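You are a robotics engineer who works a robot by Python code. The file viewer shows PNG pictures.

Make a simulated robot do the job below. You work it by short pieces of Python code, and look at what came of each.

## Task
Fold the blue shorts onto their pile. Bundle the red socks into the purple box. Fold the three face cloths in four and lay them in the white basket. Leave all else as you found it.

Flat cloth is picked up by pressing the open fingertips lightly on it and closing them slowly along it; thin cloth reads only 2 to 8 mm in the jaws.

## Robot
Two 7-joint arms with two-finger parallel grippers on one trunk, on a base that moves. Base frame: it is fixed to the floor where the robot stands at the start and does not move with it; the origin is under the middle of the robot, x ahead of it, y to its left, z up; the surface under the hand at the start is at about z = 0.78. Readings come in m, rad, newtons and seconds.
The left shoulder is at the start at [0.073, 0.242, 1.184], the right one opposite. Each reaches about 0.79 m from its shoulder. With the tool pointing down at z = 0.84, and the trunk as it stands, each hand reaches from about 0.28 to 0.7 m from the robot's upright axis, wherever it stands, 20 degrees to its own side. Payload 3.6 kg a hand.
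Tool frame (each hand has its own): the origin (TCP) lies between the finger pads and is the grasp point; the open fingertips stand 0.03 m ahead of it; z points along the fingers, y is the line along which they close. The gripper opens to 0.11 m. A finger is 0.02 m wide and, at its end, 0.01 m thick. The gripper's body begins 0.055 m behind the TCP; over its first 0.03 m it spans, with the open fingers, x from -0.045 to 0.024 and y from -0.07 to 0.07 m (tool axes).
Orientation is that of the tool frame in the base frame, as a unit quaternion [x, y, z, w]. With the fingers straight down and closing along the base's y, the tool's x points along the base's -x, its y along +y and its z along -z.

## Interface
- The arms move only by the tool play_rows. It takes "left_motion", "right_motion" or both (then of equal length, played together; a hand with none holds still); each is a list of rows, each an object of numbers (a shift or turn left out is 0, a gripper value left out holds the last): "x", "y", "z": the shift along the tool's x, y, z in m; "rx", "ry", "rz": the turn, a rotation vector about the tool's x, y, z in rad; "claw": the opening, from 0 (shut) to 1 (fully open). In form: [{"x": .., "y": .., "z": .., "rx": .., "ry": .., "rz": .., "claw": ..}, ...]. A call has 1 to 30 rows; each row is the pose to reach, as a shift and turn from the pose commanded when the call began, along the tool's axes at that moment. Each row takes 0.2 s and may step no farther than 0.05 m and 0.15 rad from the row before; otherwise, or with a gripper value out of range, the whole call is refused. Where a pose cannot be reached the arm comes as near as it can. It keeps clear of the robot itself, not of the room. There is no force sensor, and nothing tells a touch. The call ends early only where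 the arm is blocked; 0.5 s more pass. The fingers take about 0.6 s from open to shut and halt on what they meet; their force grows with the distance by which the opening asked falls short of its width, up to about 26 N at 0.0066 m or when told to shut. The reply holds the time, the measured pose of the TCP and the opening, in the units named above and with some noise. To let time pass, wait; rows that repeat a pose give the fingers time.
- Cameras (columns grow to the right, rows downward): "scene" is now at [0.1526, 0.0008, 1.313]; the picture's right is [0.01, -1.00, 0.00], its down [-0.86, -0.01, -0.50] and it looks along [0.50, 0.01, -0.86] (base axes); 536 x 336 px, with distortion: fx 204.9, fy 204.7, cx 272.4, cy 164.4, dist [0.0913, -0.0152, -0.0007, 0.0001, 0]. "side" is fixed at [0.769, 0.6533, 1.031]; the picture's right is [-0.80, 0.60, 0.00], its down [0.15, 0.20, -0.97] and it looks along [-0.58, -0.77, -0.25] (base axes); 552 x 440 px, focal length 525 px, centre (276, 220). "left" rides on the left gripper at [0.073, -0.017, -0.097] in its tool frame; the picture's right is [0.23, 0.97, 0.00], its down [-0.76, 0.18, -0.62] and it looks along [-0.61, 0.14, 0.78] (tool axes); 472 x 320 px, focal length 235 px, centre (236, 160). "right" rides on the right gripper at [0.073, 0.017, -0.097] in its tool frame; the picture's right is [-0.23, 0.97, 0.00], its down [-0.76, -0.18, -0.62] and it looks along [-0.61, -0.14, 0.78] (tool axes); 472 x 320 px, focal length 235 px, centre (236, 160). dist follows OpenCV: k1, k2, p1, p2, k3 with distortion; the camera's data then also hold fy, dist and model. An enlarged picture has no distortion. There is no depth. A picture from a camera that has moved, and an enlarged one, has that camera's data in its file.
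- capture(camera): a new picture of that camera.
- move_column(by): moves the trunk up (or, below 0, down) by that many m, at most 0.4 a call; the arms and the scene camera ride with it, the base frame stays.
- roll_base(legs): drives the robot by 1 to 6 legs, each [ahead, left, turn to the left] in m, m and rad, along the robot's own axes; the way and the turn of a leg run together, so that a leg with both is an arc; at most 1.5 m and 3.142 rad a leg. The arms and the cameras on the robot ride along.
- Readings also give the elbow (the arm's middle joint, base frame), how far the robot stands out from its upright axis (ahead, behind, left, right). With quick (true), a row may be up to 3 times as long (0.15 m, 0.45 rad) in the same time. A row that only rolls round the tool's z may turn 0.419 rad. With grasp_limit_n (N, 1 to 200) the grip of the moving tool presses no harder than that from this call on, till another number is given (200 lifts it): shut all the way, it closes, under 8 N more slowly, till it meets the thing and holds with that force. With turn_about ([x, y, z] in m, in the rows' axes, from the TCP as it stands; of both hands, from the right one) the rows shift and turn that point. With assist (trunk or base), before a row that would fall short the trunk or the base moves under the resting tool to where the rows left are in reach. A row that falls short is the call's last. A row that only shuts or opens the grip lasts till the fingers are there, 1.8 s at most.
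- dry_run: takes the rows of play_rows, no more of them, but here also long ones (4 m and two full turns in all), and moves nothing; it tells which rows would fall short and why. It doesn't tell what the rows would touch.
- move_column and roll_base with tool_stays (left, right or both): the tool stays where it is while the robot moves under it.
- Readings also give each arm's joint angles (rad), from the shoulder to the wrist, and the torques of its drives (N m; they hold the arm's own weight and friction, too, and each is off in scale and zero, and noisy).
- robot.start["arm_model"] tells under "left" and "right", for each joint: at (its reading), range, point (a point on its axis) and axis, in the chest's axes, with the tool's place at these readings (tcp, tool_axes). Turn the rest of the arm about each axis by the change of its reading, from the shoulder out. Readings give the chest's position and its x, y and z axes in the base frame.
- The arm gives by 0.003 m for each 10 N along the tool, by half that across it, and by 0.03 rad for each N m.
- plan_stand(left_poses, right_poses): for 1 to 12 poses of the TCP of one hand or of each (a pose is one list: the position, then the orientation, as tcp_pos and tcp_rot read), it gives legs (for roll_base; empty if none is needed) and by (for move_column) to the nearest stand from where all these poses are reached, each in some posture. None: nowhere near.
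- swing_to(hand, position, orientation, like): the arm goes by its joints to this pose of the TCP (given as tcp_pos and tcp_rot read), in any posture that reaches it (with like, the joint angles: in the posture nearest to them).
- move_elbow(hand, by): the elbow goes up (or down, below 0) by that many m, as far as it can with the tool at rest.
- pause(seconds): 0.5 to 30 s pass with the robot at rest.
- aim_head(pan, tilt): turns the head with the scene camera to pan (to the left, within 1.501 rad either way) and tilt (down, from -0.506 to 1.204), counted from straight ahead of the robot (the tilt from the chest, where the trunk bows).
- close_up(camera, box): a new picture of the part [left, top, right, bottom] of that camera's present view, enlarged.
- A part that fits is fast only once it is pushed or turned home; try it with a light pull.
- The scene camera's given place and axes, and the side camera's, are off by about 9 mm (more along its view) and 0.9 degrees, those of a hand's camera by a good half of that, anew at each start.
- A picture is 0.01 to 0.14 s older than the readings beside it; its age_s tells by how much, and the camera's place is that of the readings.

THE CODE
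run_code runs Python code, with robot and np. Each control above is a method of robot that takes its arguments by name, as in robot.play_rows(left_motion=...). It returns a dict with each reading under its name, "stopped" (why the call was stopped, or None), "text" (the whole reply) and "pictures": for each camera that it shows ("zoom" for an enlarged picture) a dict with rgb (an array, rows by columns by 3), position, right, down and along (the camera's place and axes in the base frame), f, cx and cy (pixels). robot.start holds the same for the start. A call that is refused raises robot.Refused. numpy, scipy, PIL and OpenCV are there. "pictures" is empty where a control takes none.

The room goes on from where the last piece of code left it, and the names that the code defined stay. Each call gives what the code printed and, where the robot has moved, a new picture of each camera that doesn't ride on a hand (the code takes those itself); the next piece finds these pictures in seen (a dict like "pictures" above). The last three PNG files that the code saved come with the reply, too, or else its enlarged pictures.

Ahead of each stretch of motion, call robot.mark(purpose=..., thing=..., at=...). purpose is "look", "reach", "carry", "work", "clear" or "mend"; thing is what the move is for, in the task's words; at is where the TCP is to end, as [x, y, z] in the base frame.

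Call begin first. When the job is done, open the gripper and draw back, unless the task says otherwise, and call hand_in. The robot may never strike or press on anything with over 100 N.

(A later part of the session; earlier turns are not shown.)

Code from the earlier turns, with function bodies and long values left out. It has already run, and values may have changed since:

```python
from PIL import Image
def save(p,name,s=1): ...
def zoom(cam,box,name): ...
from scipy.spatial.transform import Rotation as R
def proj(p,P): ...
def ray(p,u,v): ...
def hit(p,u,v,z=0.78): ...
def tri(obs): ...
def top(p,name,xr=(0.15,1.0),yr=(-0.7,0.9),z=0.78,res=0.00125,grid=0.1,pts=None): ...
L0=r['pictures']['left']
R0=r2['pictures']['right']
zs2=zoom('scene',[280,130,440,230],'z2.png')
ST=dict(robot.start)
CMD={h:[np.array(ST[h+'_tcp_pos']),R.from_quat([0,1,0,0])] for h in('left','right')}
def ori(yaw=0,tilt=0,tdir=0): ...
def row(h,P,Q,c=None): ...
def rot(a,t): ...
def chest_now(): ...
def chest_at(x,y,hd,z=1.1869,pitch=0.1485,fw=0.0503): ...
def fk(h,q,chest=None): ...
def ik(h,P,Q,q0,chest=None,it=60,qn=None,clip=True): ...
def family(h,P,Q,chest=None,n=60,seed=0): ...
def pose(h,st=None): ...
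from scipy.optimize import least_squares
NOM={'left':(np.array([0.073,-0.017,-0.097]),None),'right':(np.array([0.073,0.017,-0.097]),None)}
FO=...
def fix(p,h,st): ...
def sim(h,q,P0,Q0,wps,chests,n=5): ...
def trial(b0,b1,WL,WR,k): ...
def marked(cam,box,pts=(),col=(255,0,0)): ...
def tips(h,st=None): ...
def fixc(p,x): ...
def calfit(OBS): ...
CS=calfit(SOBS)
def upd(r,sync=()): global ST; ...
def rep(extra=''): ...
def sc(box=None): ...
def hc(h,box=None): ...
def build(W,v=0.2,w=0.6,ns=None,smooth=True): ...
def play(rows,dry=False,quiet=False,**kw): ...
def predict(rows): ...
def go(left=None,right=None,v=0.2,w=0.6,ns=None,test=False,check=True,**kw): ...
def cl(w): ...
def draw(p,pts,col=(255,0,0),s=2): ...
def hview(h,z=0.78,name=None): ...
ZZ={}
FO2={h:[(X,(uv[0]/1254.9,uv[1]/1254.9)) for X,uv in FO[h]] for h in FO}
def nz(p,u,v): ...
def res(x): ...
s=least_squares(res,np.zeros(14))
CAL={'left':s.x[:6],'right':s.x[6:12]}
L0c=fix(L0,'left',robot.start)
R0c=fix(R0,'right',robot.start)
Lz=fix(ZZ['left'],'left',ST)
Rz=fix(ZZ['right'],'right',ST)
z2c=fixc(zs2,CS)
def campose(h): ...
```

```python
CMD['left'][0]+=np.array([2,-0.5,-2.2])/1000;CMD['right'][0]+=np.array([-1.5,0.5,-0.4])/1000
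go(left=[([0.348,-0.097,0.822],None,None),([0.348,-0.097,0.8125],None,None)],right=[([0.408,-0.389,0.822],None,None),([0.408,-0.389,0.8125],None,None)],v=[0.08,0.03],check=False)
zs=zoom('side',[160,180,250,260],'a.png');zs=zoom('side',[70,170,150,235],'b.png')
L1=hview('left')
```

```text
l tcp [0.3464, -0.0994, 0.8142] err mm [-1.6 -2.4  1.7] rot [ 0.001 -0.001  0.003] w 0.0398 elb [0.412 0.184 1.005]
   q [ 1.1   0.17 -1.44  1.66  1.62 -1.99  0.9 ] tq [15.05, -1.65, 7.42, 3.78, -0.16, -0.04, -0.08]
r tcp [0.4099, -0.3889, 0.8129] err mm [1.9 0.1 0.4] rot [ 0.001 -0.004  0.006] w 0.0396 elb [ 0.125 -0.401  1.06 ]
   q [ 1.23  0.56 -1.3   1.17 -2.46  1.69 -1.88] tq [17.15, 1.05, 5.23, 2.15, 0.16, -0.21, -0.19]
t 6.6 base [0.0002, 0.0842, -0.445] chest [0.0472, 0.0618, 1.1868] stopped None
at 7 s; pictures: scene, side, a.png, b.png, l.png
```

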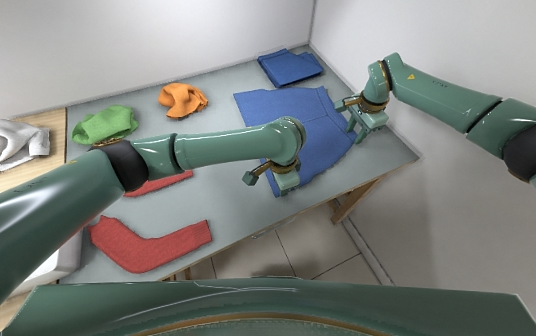

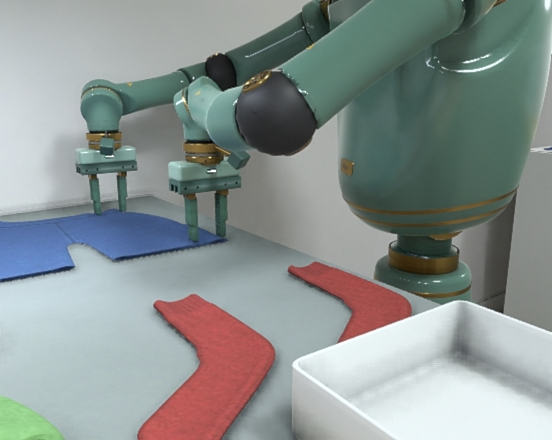

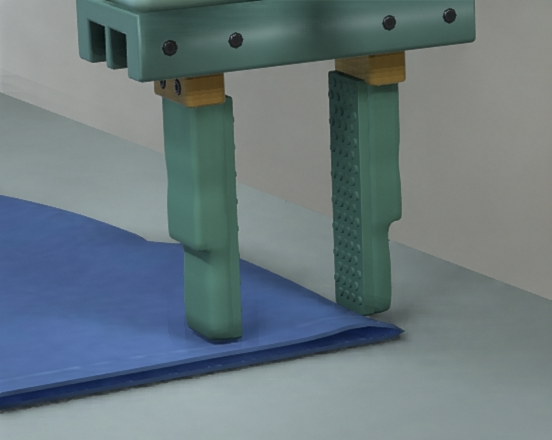

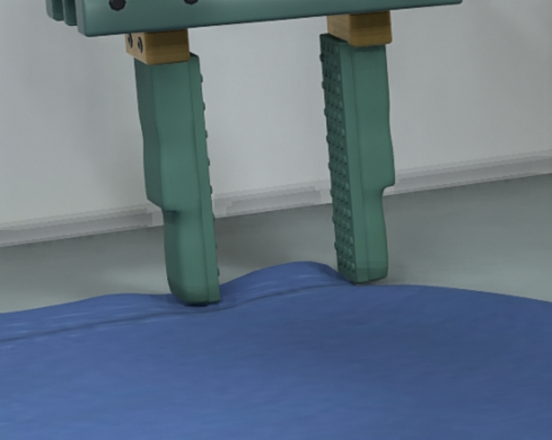

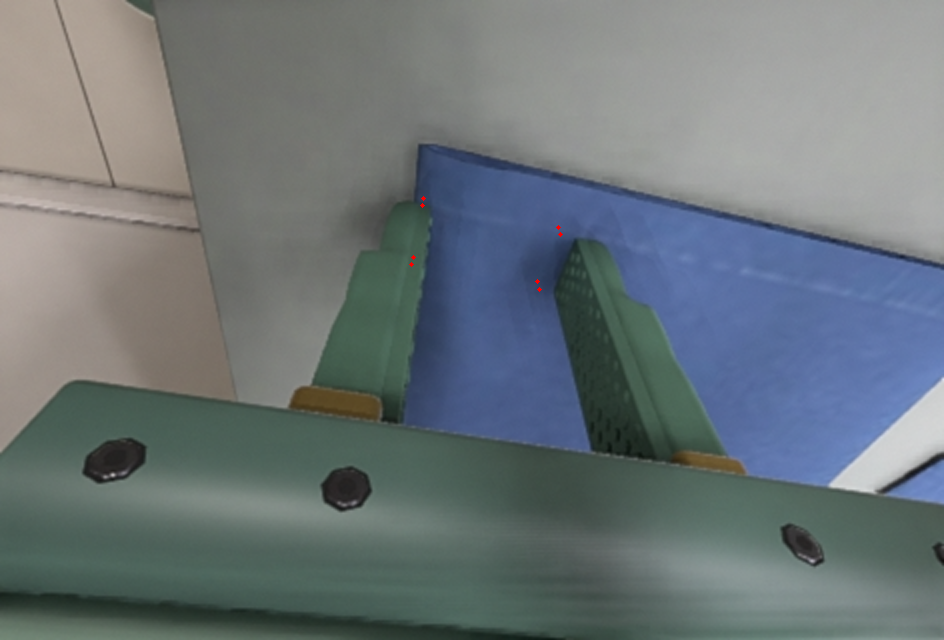

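```python
def hc(h,box=None):
    if box is None:p=robot.capture(camera=h)['pictures'][h]
    else:p=robot.close_up(camera=h,box=box)['pictures']['zoom']
    p=dict(p);P,Q=CMD[h]
    if np.linalg.norm(P-pose(h)[0])>0.007:P,Q=pose(h)
    p['position']=P+Q.apply(NOM[h][0]+CAL[h][:3]);M=Q.as_matrix()@NOM[h][1]@R.from_rotvec(CAL[h][3:]).as_matrix()
    p['right'],p['down'],p['along']=M.T;return p
def tips(h,st=None):
    P,Q=CMD[h];w=ST[h+'_gripper_width']/2
    return [P+Q.apply([sx*0.0097,sy*w,0.03]) for sy in(-1,1) for sx in(-1,1)]
def force(h,t0,t1):
    p,M,a,pt=fk(h,ST[h+'_joint angles']);J=np.cross(a,p-pt)
    return np.linalg.lstsq(J,-(np.array(t1)-np.array(t0)),rcond=None)[0]
T0={h:ST[h+'_joint torques'] for h in CMD}
go(left=[([0.349,-0.097,0.8102],None,None)],right=[([0.408,-0.389,0.8102],None,None)],check=False)
for h in CMD:print(force(h,T0[h],ST[h+'_joint torques']))
zs=zoom('side',[160,180,250,260],'a.png');zs=zoom('side',[70,170,150,235],'b.png')
```

```text
l tcp [0.3482, -0.0977, 0.8118] err mm [-0.8 -0.7  1.6] rot [ 0.001 -0.004  0.005] w 0.0398 elb [0.413 0.181 1.006]
   q [ 1.09  0.17 -1.44  1.66  1.61 -1.99  0.9 ] tq [14.56, -2.65, 6.28, 3.71, -0.06, 0.01, -0.14]
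r tcp [0.4101, -0.3886, 0.8124] err mm [2.1 0.4 2.2] rot [-0.    -0.006  0.003] w 0.0396 elb [ 0.125 -0.4    1.058]
   q [ 1.23  0.56 -1.3   1.17 -2.46  1.69 -1.88] tq [15.46, 0.71, 4.56, 2.17, 0.31, -0.26, -0.17]
t 7.0 base [0.0002, 0.0842, -0.445] chest [0.0467, 0.0627, 1.1861] stopped None 
[1.168 1.996 2.666]
[ 0.002 -0.718  2.972]
at 7 s; pictures: scene, side, a.png, b.png
```

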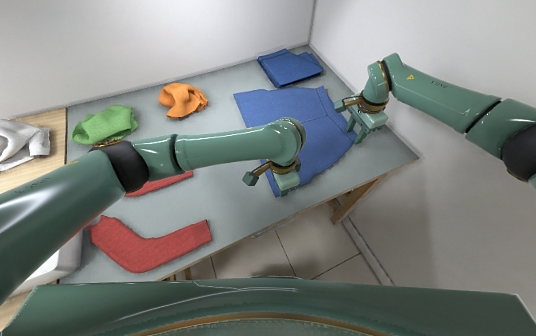

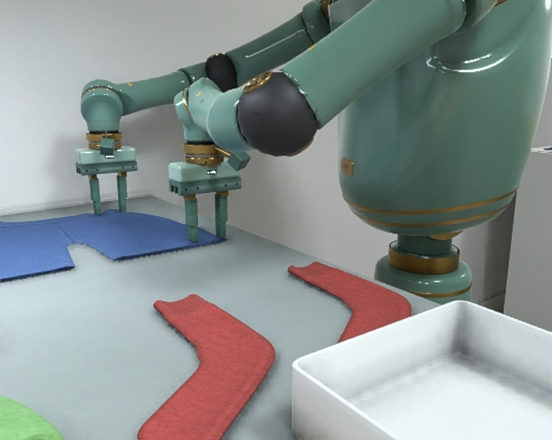

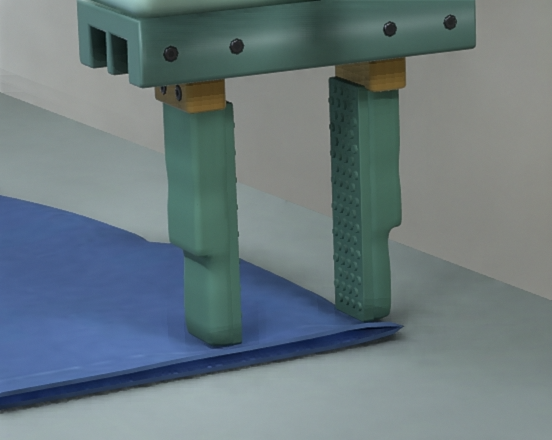

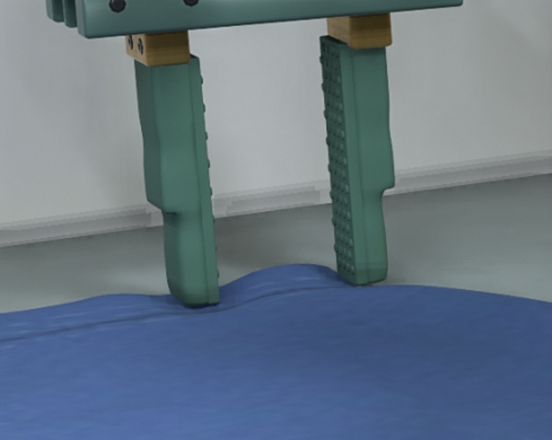

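```python
go(left=[(None,None,0.0),(None,None,0.0)],right=[(None,None,0.0),(None,None,0.0)],ns=[7,1],check=False)
zs=zoom('side',[160,180,250,260],'a.png');zs=zoom('side',[70,170,150,235],'b.png')
Image.fromarray(np.hstack([hc('left',[150,50,350,200])['rgb'],hc('right',[150,50,350,200])['rgb']])).save('c.png')
```

```text
l tcp [0.3481, -0.0976, 0.8119] err mm [-0.9 -0.6  1.7] rot [-0.004  0.002 -0.005] w 0.0024 elb [0.411 0.184 1.004]
   q [ 1.09  0.18 -1.44  1.66  1.61 -1.98  0.88] tq [14.32, -1.48, 6.35, 2.38, -0.46, -0.49, -0.18]
r tcp [0.4107, -0.3869, 0.8134] err mm [2.7 2.1 3.2] rot [-0.    -0.003  0.   ] w 0.0086 elb [ 0.123 -0.399  1.06 ]
   q [ 1.23  0.56 -1.3   1.17 -2.46  1.69 -1.88] tq [15.18, 2.39, 4.66, 1.32, -0.33, -0.38, -0.13]
t 14.8 base [0.0002, 0.0842, -0.445] chest [0.0469, 0.0627, 1.1859] stopped None
at 15 s; pictures: scene, side, a.png, b.png, c.png
```

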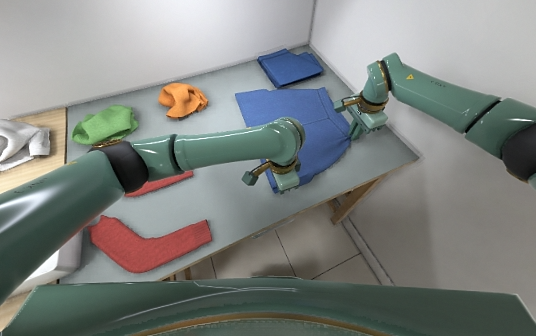

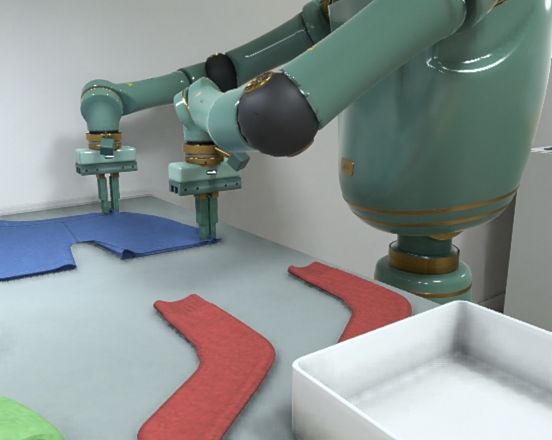

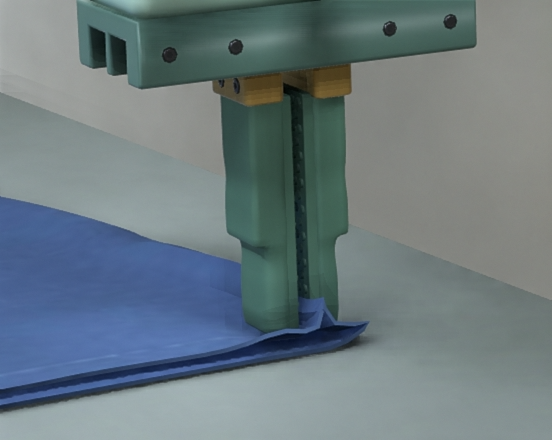

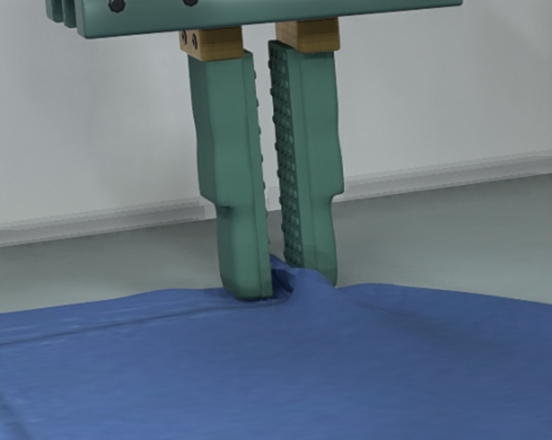

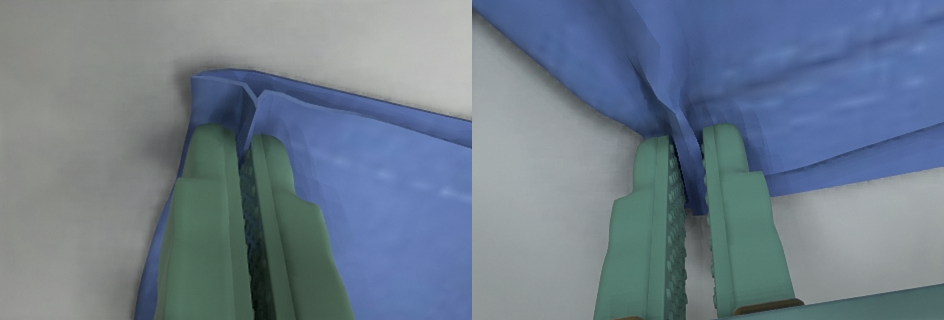

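```python
top(sc(),'t.png',xr=(0.25,0.95),yr=(-0.55,0.1),res=0.001,grid=0.05,z=0.784)
robot.mark(purpose='work',thing='blue shorts',at=[0.735,-0.125,0.83])
go(left=[([0.375,-0.099,0.865],None,None),([0.42,-0.102,0.915],None,None),([0.475,-0.106,0.945],ori(-94,8,-10),None)],
   right=[([0.42,-0.390,0.845],None,None),([0.44,-0.391,0.872],None,None),([0.465,-0.393,0.892],ori(-94,8,-5),None)],v=0.16)
zs=zoom('side',[0,90,250,290],'a.png')
```

```text
dry 7 rows: every row is in reach
l tcp [0.471, -0.1047, 0.948] err mm [-4.   1.3  3. ] rot [0.004 0.001 0.002] w 0.0024 elb [0.456 0.186 1.095]
   q [ 1.41  0.24 -1.31  1.57  1.88 -2.17  0.8 ] tq [17.47, -1.11, 7.9, 1.92, -0.37, -0.04, -0.17]
r tcp [0.4654, -0.3931, 0.8959] err mm [ 0.4 -0.1  3.9] rot [-0.003 -0.003  0.002] w 0.0082 elb [ 0.153 -0.399  1.096]
   q [ 1.38  0.52 -1.26  1.14 -2.44  1.71 -1.89] tq [18.39, 1.9, 6.08, 2.34, -0.05, -0.29, -0.15]
t 17.0 base [0.0002, 0.0842, -0.445] chest [0.0489, 0.062, 1.1864] stopped None
at 17 s; pictures: scene, side, t.png, a.png
```

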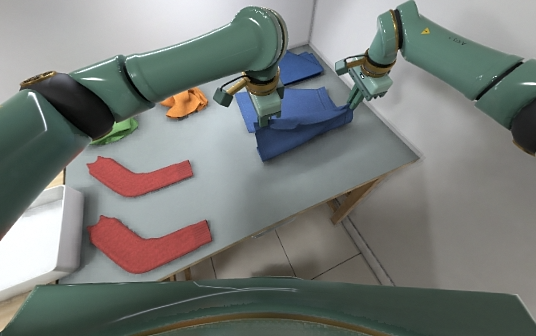

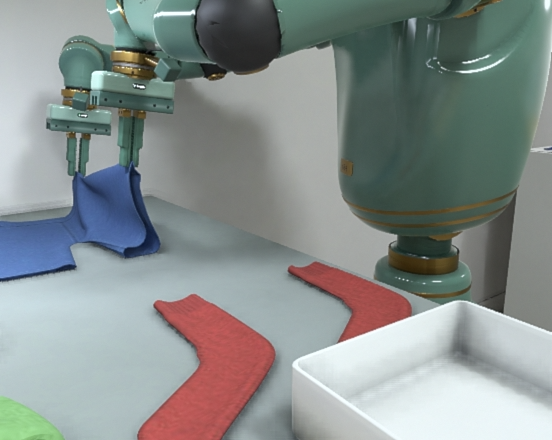

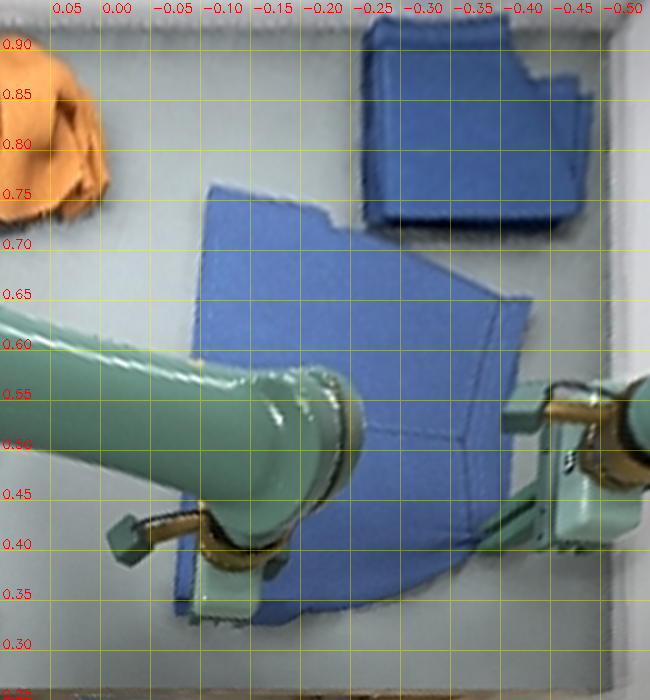

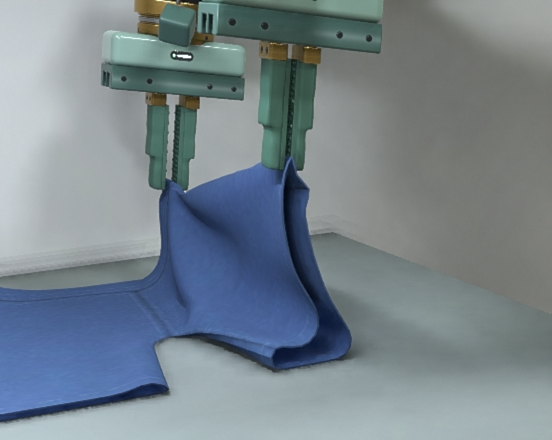

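```python
def roll_to(x,y,hd=None,stays=None):
    bx,by,bh=ST['robot x, y, heading'];d=np.array([x-bx,y-by]);dh=0 if hd is None else np.radians(hd)-bh
    # one arc leg: chord direction is the mean heading
    a=bh+dh/2;k=1 if abs(dh)<1e-4 else (dh/2)/np.sin(dh/2)
    leg=[float(k*(d[0]*np.cos(a)+d[1]*np.sin(a))),float(k*(-d[0]*np.sin(a)+d[1]*np.cos(a))),float(dh)]
    kw={'tool_stays':stays} if stays else {}
    r=robot.roll_base(legs=[leg],**kw);upd(r)
    nx,ny,nh=ST['robot x, y, heading'];Rz=R.from_euler('z',nh-bh)
    for h in CMD:
        if stays in(h,'both'):continue
        CMD[h]=[Rz.apply(CMD[h][0]-[bx,by,0])+[nx,ny,0],Rz*CMD[h][1]]
    rep(leg);return r
roll_to(0.10,0.08)
zs=zoom('side',[0,90,250,290],'a.png')
```

```text
l tcp [0.5705, -0.1105, 0.9488] err mm [-0.5  5.4  3.8] rot [0.004 0.001 0.005] w 0.0024 elb [0.557 0.181 1.095]
   q [ 1.41  0.24 -1.31  1.57  1.88 -2.17  0.81] tq [18.09, -1.03, 7.56, 1.98, -0.23, -0.18, -0.13]
r tcp [0.564, -0.398, 0.8945] err mm [4.8 4.9 2.5] rot [-0.003 -0.003  0.006] w 0.0082 elb [ 0.246 -0.402  1.094]
   q [ 1.38  0.52 -1.26  1.14 -2.44  1.71 -1.89] tq [18.85, 1.54, 5.7, 2.14, -0.06, -0.23, -0.23]
t 19.8 base [0.0973, 0.0771, -0.451] chest [0.1479, 0.0569, 1.1857] stopped None [0.0918884675037978, 0.039168731659366955, 0.0]
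at 20 s; pictures: scene, side, a.png
```

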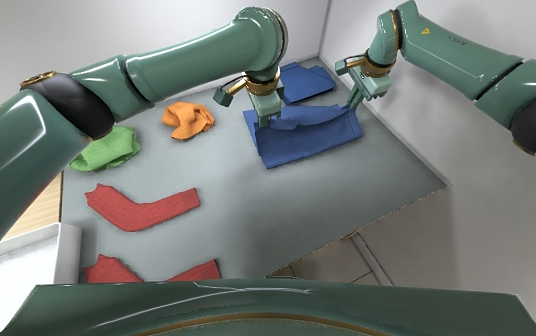

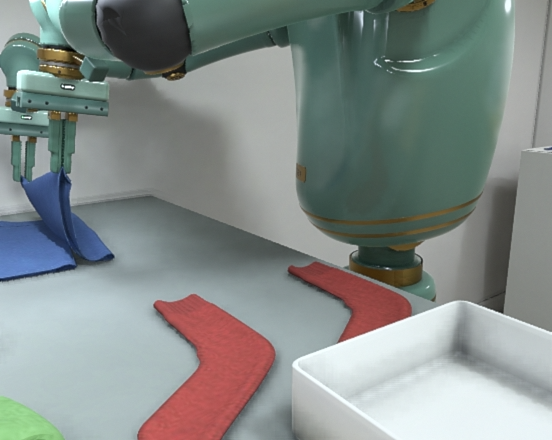

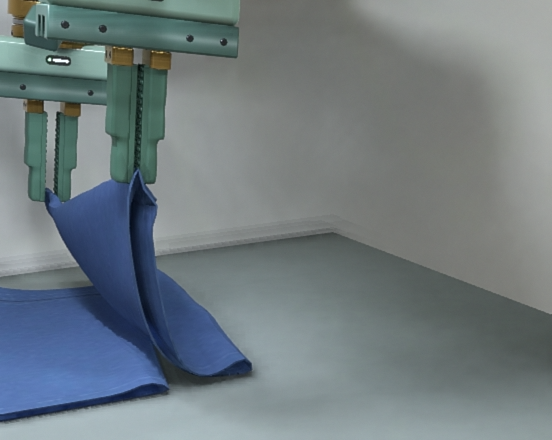

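```python
def blend(hs=('left','right'),g=0.5):
    for h in hs:
        P,Q=pose(h);CMD[h]=[CMD[h][0]+g*(P-CMD[h][0]),R.from_rotvec(g*(Q*CMD[h][1].inv()).as_rotvec())*CMD[h][1]]
blend(g=0.75)
def T(P,Q,c=None):
    "waypoint given by the place of the fingertips"
    return (np.array(P,float)-Q.apply([0,0,0.03]),Q,c)
QL=ori(-94,24,-40);QR=ori(-94,26,-25)
WL=[T([0.66,-0.119,0.89],ori(-94,18,-35)),T([0.715,-0.126,0.845],QL),T([0.737,-0.129,0.81],QL)]
WR=[T([0.595,-0.402,0.847],ori(-94,18,-20)),T([0.618,-0.406,0.825],QR),T([0.63,-0.408,0.806],QR)]
go(left=WL,right=WR,test=True)
go(left=WL,right=WR,v=0.14)
top(sc(),'t.png',xr=(0.4,0.95),yr=(-0.55,0.1),res=0.001,grid=0.05,z=0.786)
Image.fromarray(np.vstack([draw(hc('left'),[]),draw(hc('right'),[])])).save('c.png')
zs=zoom('side',[0,170,180,300],'a.png')
```

```text
pred l [ 1.175  0.208 -1.118  1.039  1.154 -1.397 -0.04 ] elbow end [0.532 0.183 1.033] ymin 0.183 zmin 1.033 err 0.000 marg 0.61
pred r [ 1.217  0.406 -1.202  1.026 -2.656  1.271 -1.664] elbow end [ 0.257 -0.373  1.049] ymin -0.403 zmin 1.049 err 0.000 marg 0.19
dry 7 rows: every row is in reach
dry 9 rows: every row is in reach
l tcp [0.723, -0.1168, 0.8377] err mm [-4.7  4.4  0.3] rot [-0.001  0.002  0.004] w 0.0024 elb [0.535 0.19  1.037]
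   q [ 1.18  0.23 -1.15  1.07  1.18 -1.4  -0.01] tq [20.46, 0.9, 6.65, 2.36, -0.56, -0.1, -0.17]
r tcp [0.6171, -0.4002, 0.8346] err mm [-1.   2.2  1.6] rot [-0.002  0.     0.004] w 0.0079 elb [ 0.258 -0.379  1.062]
   q [ 1.28  0.43 -1.33  1.04 -2.56  1.22 -1.6 ] tq [18.86, 2.32, 5.57, 2.41, -0.26, -0.36, -0.14]
t 22.7 base [0.0972, 0.0771, -0.451] chest [0.1468, 0.0591, 1.187] stopped None
at 23 s; pictures: scene, side, t.png, c.png, a.png
```

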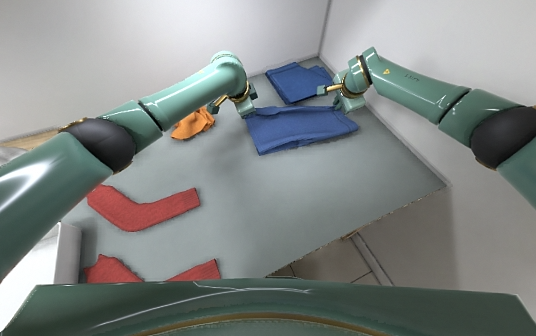

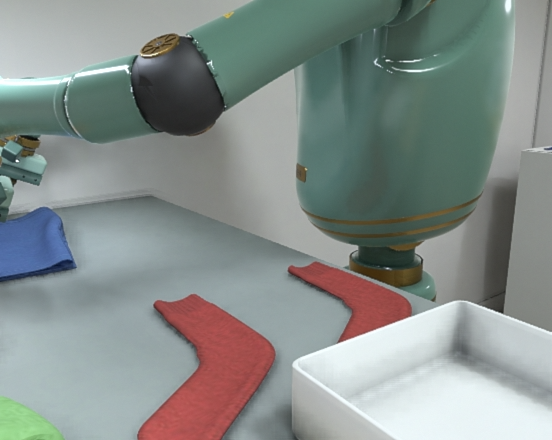

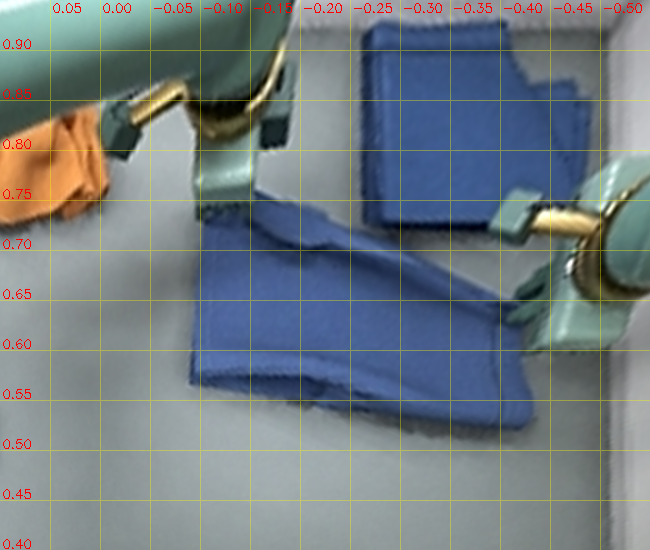

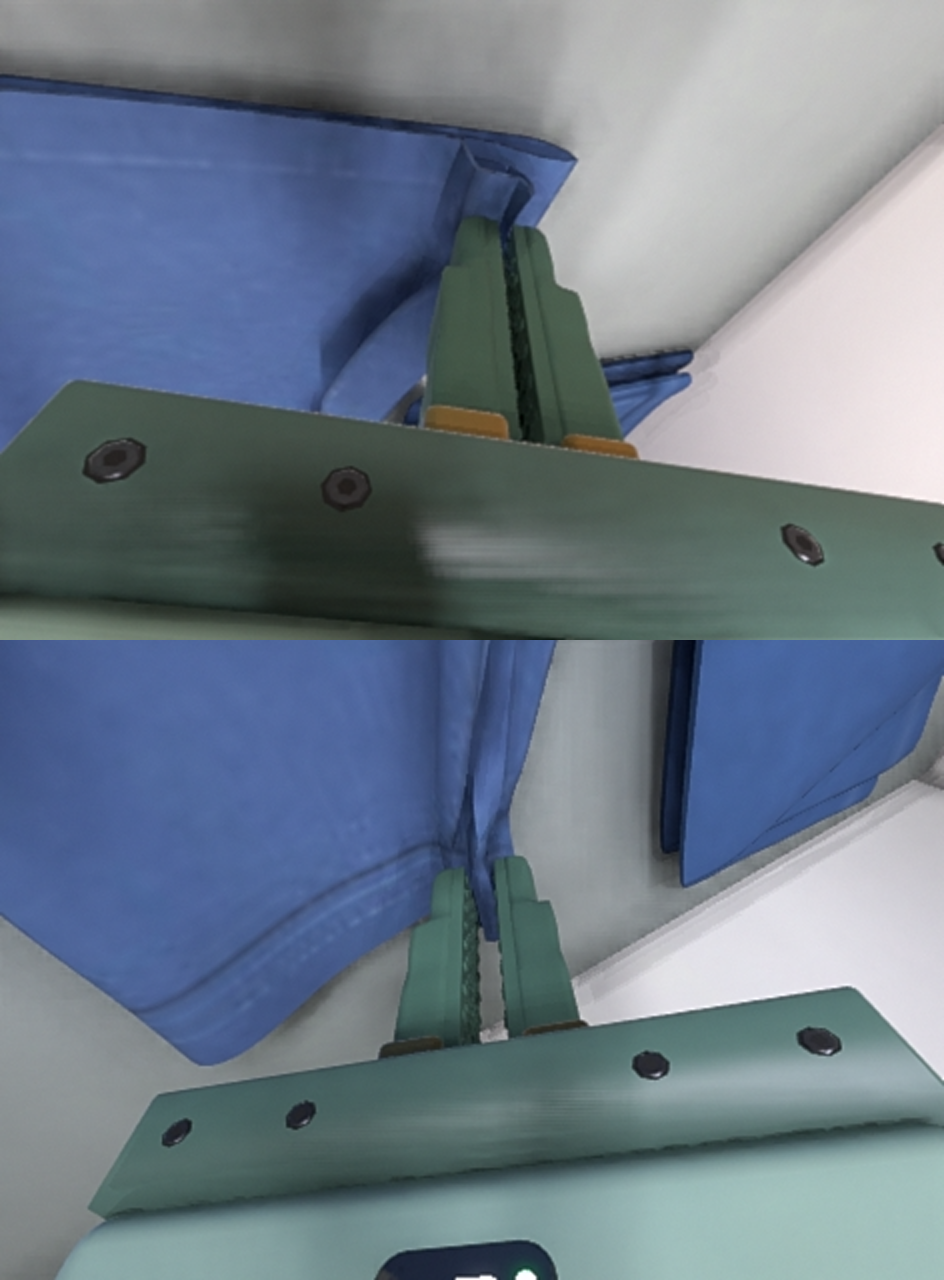

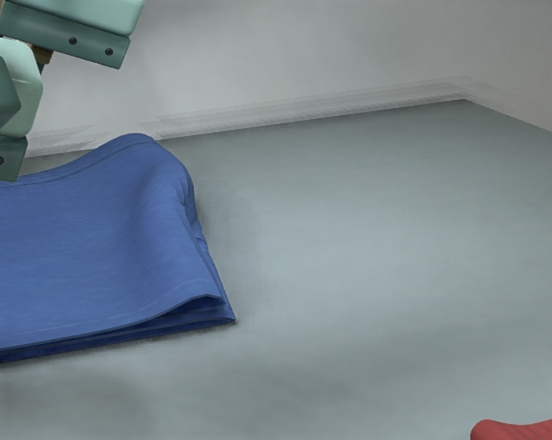

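```python
blend(g=0.6)
robot.mark(purpose='clear',thing='blue shorts',at=[0.58,0.12,0.97])
WL=[T([0.742,-0.128,0.808],QL,cl(0.04)),T([0.752,-0.12,0.85],QL,cl(0.05)),([0.68,-0.02,0.94],ori(-80,12,-30),cl(0.05)),([0.58,0.12,0.97],ori(-60),cl(0.05))]
WR=[T([0.636,-0.408,0.805],QR,cl(0.04)),T([0.645,-0.408,0.85],QR,cl(0.05)),([0.61,-0.405,0.90],ori(-135,20,-15),cl(0.055)),([0.585,-0.40,0.885],ori(-184,14,0),cl(0.055))]
go(left=WL,right=WR,test=True)
go(left=WL,right=WR,v=[0.1,0.14,0.24,0.24],w=0.72,ns=[3,0,0,0])
top(sc(),'t.png',xr=(0.4,0.95),yr=(-0.55,0.1),res=0.001,grid=0.05,z=0.79)
R2=hview('right')
zs=zoom('side',[0,170,120,300],'a.png')
```

```text
pred l [ 1.359  0.973 -1.223  2.117  2.15  -2.119  1.229] elbow end [0.545 0.405 1.124] ymin 0.180 zmin 1.039 err 0.000 marg 0.40
pred r [ 1.253  0.454 -1.034  1.072 -2.596  1.66  -0.391] elbow end [ 0.25  -0.386  1.067] ymin -0.388 zmin 1.063 err 0.000 marg 0.27
dry 18 rows: every row is in reach
dry 18 rows: every row is in reach
l tcp [0.5799, 0.1184, 0.9688] err mm [-0.1 -1.6 -1.2] rot [ 0.003 -0.006 -0.003] w 0.0503 elb [0.545 0.405 1.126]
   q [ 1.38  0.98 -1.25  2.12  2.14 -2.1   1.22] tq [13.84, 2.14, 7.69, 0.83, 0.0, -0.11, -0.17]
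r tcp [0.5847, -0.4001, 0.8848] err mm [-0.3 -0.1 -0.2] rot [-0.003  0.002  0.001] w 0.0549 elb [ 0.252 -0.388  1.074]
   q [ 1.28  0.46 -1.09  1.08 -2.55  1.64 -0.37] tq [18.12, 0.32, 5.13, 3.36, 0.0, -0.47, -0.22]
t 26.8 base [0.0972, 0.0771, -0.451] chest [0.1467, 0.0592, 1.187] stopped None
at 27 s; pictures: scene, side, t.png, r.png, a.png
```

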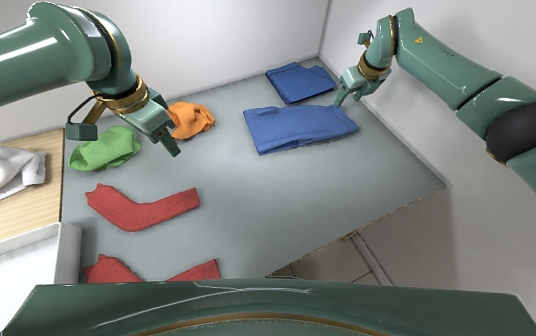

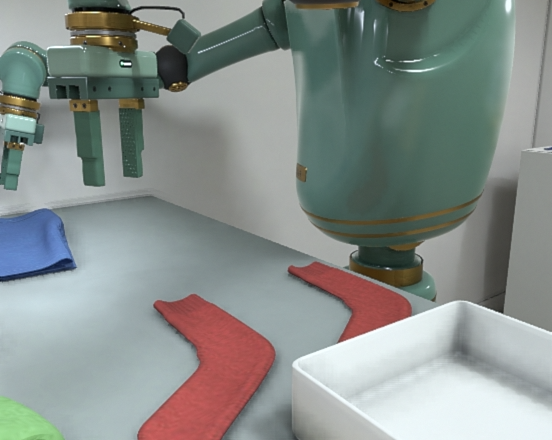

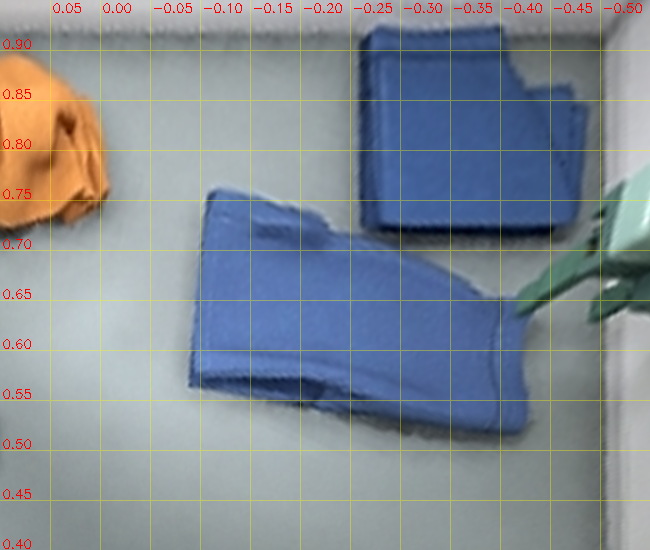

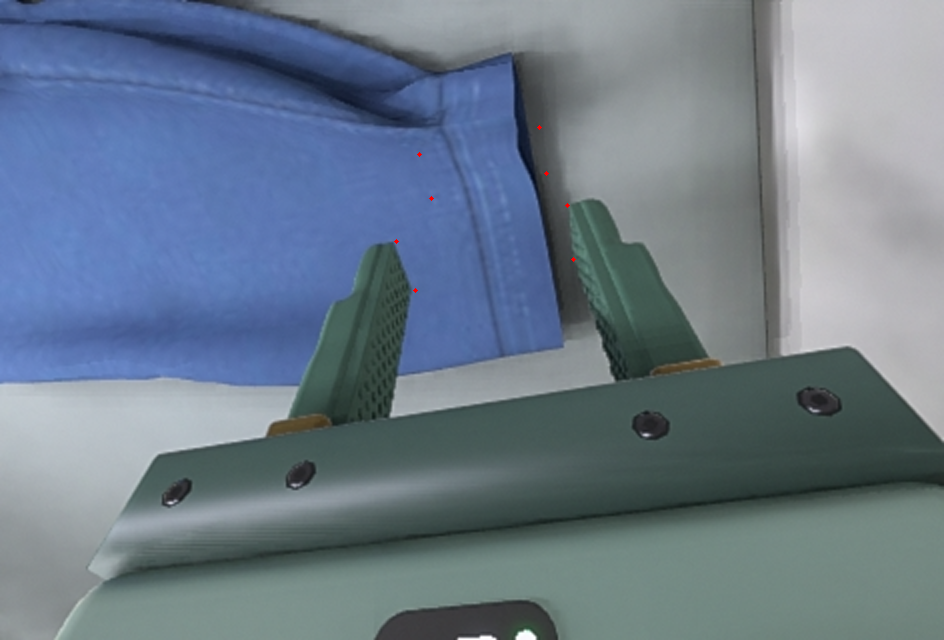

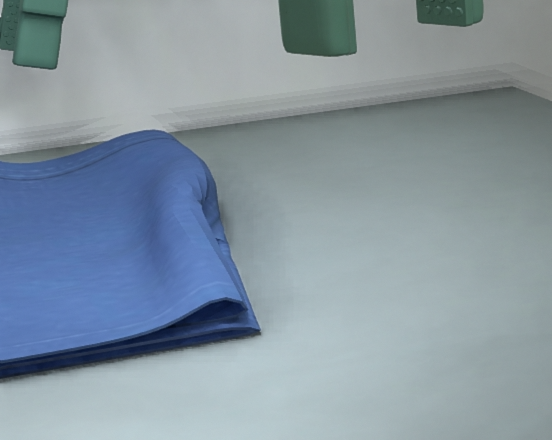

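```python
za=sc([235,85,370,170]);save(za,'a.png',2)
zb=hc('right',[150,0,330,190]);save(zb,'b.png',2)
top(za,'t1.png',xr=(0.48,0.8),yr=(-0.48,-0.04),res=0.0005,grid=0.05,z=0.79)
print(tri([(R2,513/2,54/2),(za,0,0)])[0]*0, hit(R2,513/2,54/2,0.785),hit(R2,519/2,140/2,0.795),hit(R2,545/2,240/2,0.80),hit(R2,563/2,347/2,0.81))
```

```text
[ 0. -0.  0.] [ 0.649 -0.424  0.785] [ 0.617 -0.419  0.795] [ 0.574 -0.42   0.8  ] [ 0.525 -0.416  0.81 ]
at 27 s; pictures: a.png, b.png, t1.png
```

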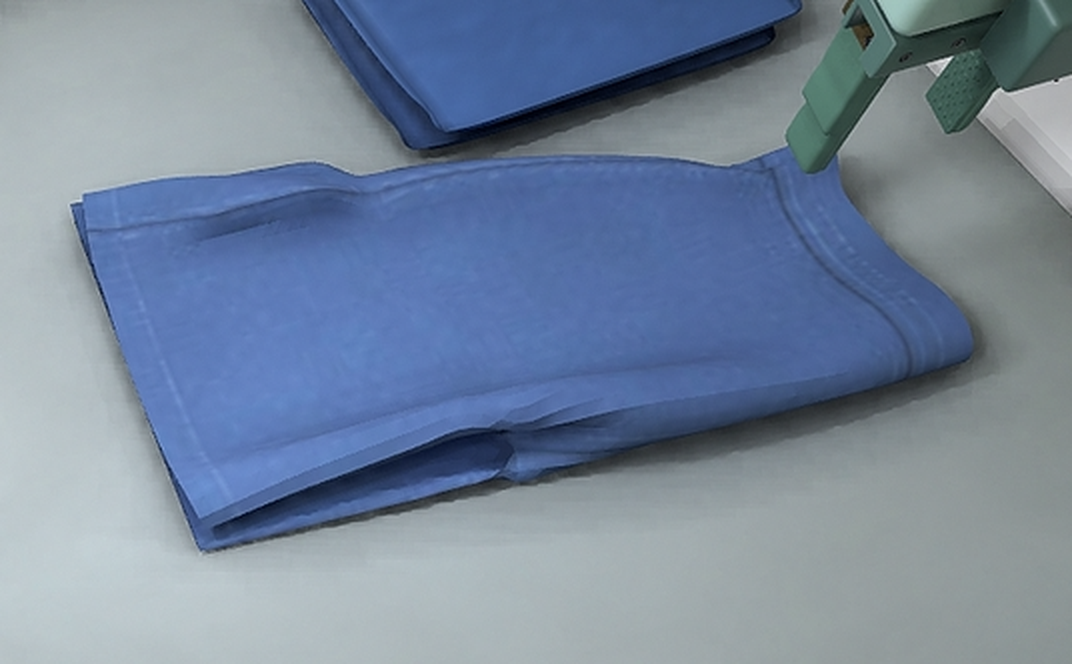

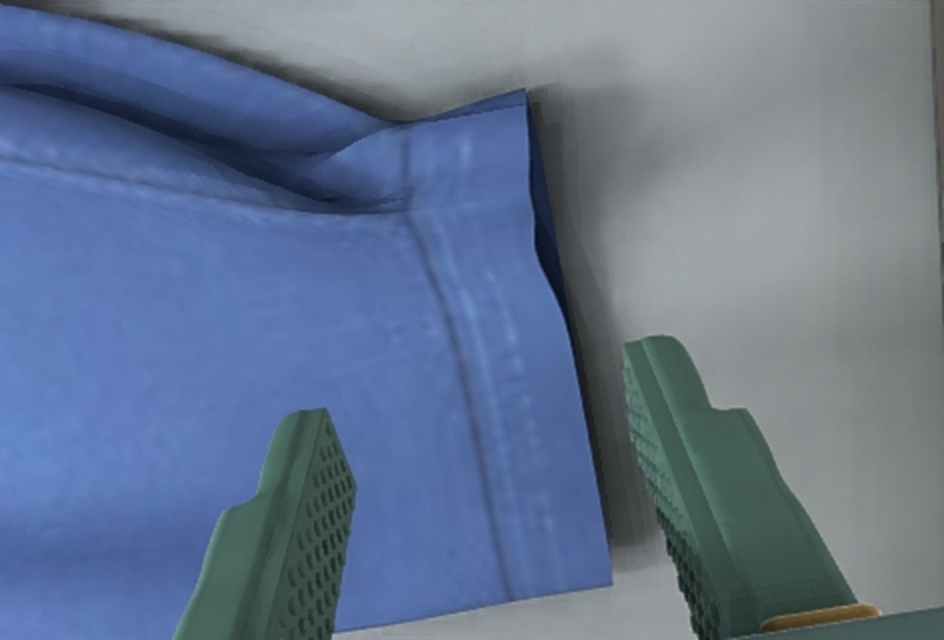

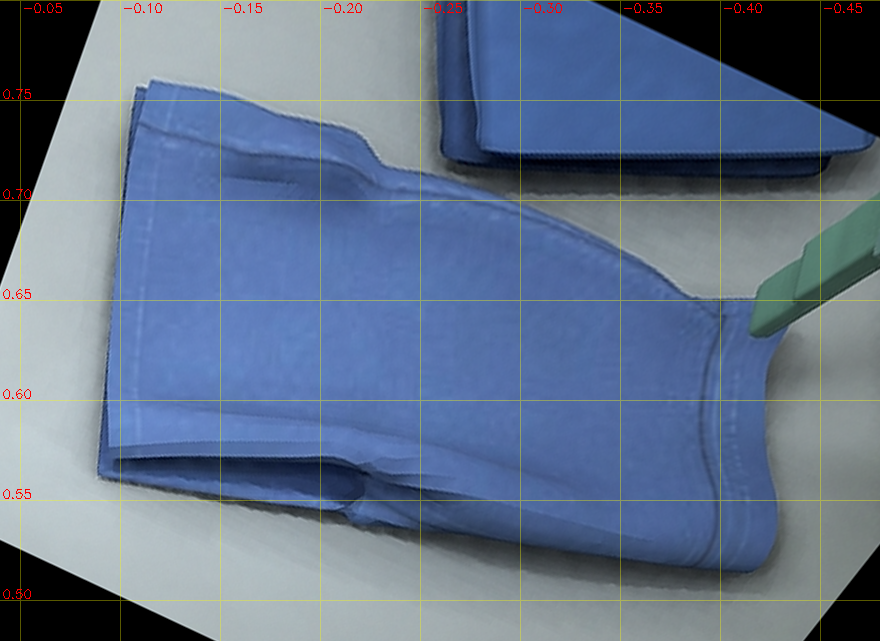

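```python
ZT=0.7795
def edge_pose(Pin,n,w,th,base,zlow):
    """Pin: xy of the inner (standing) fingertip face; n: unit xy from inner to outer finger; th: lean (deg) that lowers the outer finger; base: orientation before lean"""
    n3=np.r_[n,0.];Q=R.from_rotvec(np.cross([0,0,1],n3)*np.radians(th))*base
    s=np.sign(Q.apply([0,1,0])@n3)
    pin=Q.apply([0,-s*w/2,0.03])
    low=min(Q.apply([sx*0.009,s*(w/2+e),0.03])[2] for sx in(-1,1) for e in(0.001,0.006))
    return np.array([Pin[0]-pin[0],Pin[1]-pin[1],zlow-low]),Q,cl(w)
def edge_close(Pin,n,w0,base,t,zlow,w1=0.012,k=6,thmax=12,slide=0):
    o=[]
    for f in np.linspace(0,1,k+1):
        w=w0+(w1-w0)*f
        o.append(edge_pose(np.array(Pin)+np.array(n)*slide*f,n,w,min(thmax,np.degrees(np.arcsin(min(1,t/(w+0.006))))),base,zlow))
    return o
def up(wp,dz,dxy=(0,0)):return (wp[0]+[dxy[0],dxy[1],dz],wp[1],wp[2])
blend(g=0.5)
n=np.array([-0.07,-0.9975]);E=edge_close([0.588,-0.375],n,0.055,ori(-184,10,0),0.004,ZT-0.0005)
print([(e[0],e[2]) for e in E])
robot.mark(purpose='reach',thing='blue shorts',at=E[0][0].tolist())
T0=ST['right_joint torques']
go(right=[up(E[0],0.015),E[0]],v=[0.12,0.04])
print(force('right',T0,ST['right_joint torques']))
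save(hc('right',[150,40,330,190]),'b.png',2);save(sc([310,85,380,140]),'a.png',1.5);zoom('side',[0,170,80,260],'c.png');
```

```text
[(array([ 0.581, -0.404,  0.813]), np.float64(0.5)), (array([ 0.581, -0.401,  0.813]), np.float64(0.4348484848484848)), (array([ 0.581, -0.398,  0.813]), np.float64(0.36969696969696975)), (array([ 0.581, -0.395,  0.812]), np.float64(0.30454545454545456)), (array([ 0.582, -0.392,  0.812]), np.float64(0.23939393939393944)), (array([ 0.582, -0.389,  0.812]), np.float64(0.17424242424242428)), (array([ 0.582, -0.387,  0.812]), np.float64(0.10909090909090913))]
dry 5 rows: every row is in reach
l tcp [0.5797, 0.1184, 0.9686] err mm [-0.2 -0.8 -0.8] rot [ 0.002 -0.003 -0.001] w 0.0503 elb [0.544 0.404 1.124]
   q [ 1.39  0.98 -1.26  2.12  2.14 -2.1   1.22] tq [13.15, 2.31, 7.52, 0.77, -0.16, -0.09, -0.06]
r tcp [0.5805, -0.4051, 0.8143] err mm [-0.3 -0.8  1.7] rot [ 0.005  0.    -0.002] w 0.0549 elb [ 0.265 -0.363  1.051]
   q [ 1.22  0.35 -1.07  0.77 -2.46  1.52 -0.5 ] tq [17.17, 1.04, 3.36, 2.74, 0.11, -0.23, -0.1]
t 28.2 base [0.0972, 0.0771, -0.451] chest [0.1465, 0.0595, 1.1871] stopped None 
[2.309 0.165 1.124]
at 28 s; pictures: scene, side, b.png, a.png, c.png
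```

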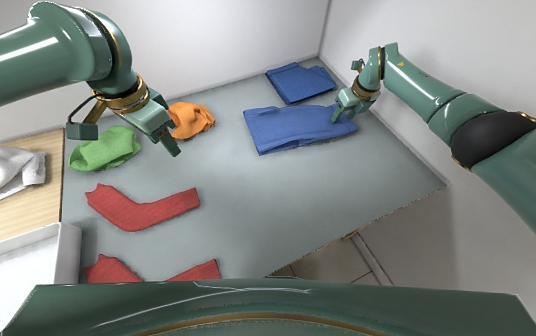

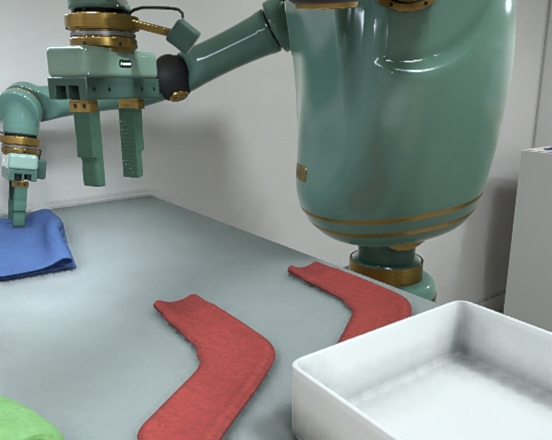

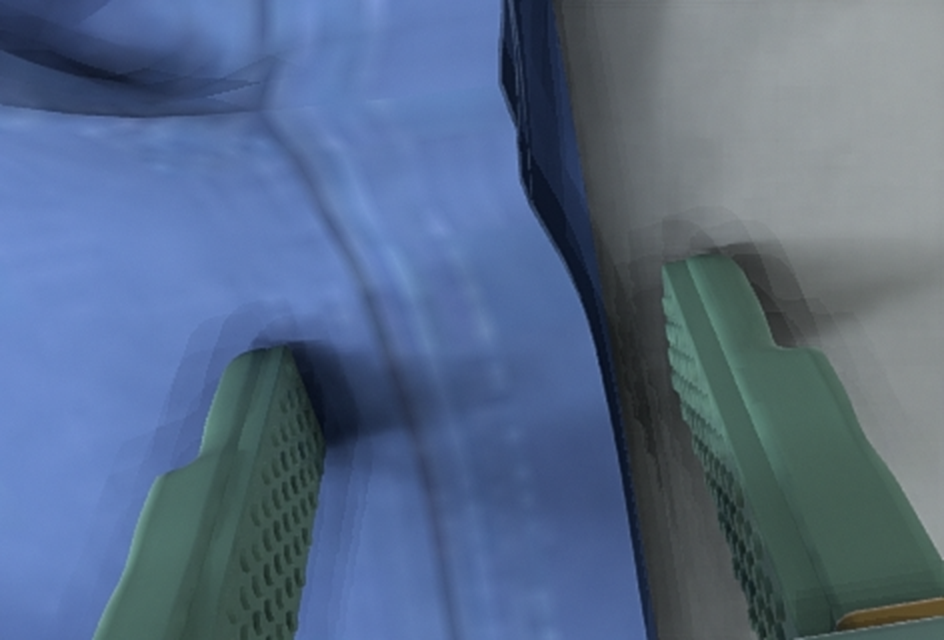

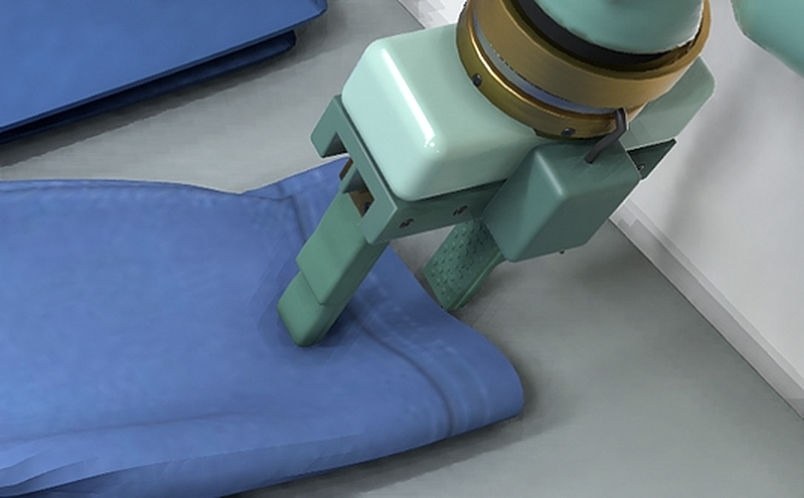

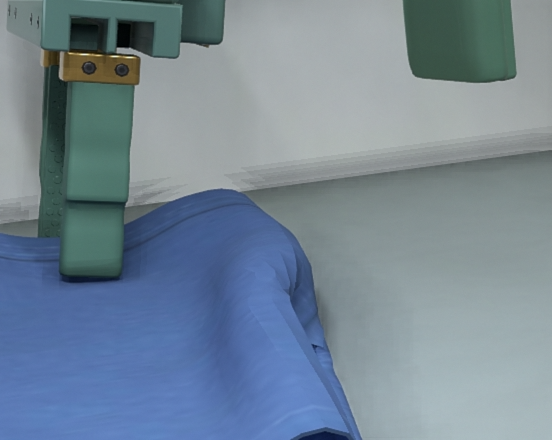

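```python
E=edge_close([0.588,-0.375],n,0.055,ori(-184,10,0),0.004,ZT-0.0015)
go(right=E[1:]+[(None,None,0.0)],ns=[1]*6+[1],check=False)
save(hc('right',[150,40,330,190]),'b.png',2);save(sc([310,85,380,140]),'a.png',1.5);zoom('side',[0,170,80,260],'c.png');
```

```text
l tcp [0.5797, 0.1182, 0.9687] err mm [-0.2 -1.  -0.7] rot [ 0.002 -0.003 -0.001] w 0.0503 elb [0.544 0.404 1.124]
   q [ 1.39  0.98 -1.26  2.12  2.14 -2.1   1.22] tq [13.78, 1.52, 7.9, 1.14, -0.13, -0.14, -0.09]
r tcp [0.5817, -0.3888, 0.8138] err mm [-0.3 -1.8  2.8] rot [ 0.002 -0.003 -0.005] w 0.0068 elb [ 0.266 -0.36   1.053]
   q [ 1.21  0.34 -1.01  0.72 -2.36  1.53 -0.56] tq [16.25, -1.31, 2.77, 3.64, 0.88, 0.25, -0.17]
t 34.9 base [0.0972, 0.0771, -0.451] chest [0.1464, 0.0592, 1.187] stopped None
at 35 s; pictures: scene, side, b.png, a.png, c.png
```

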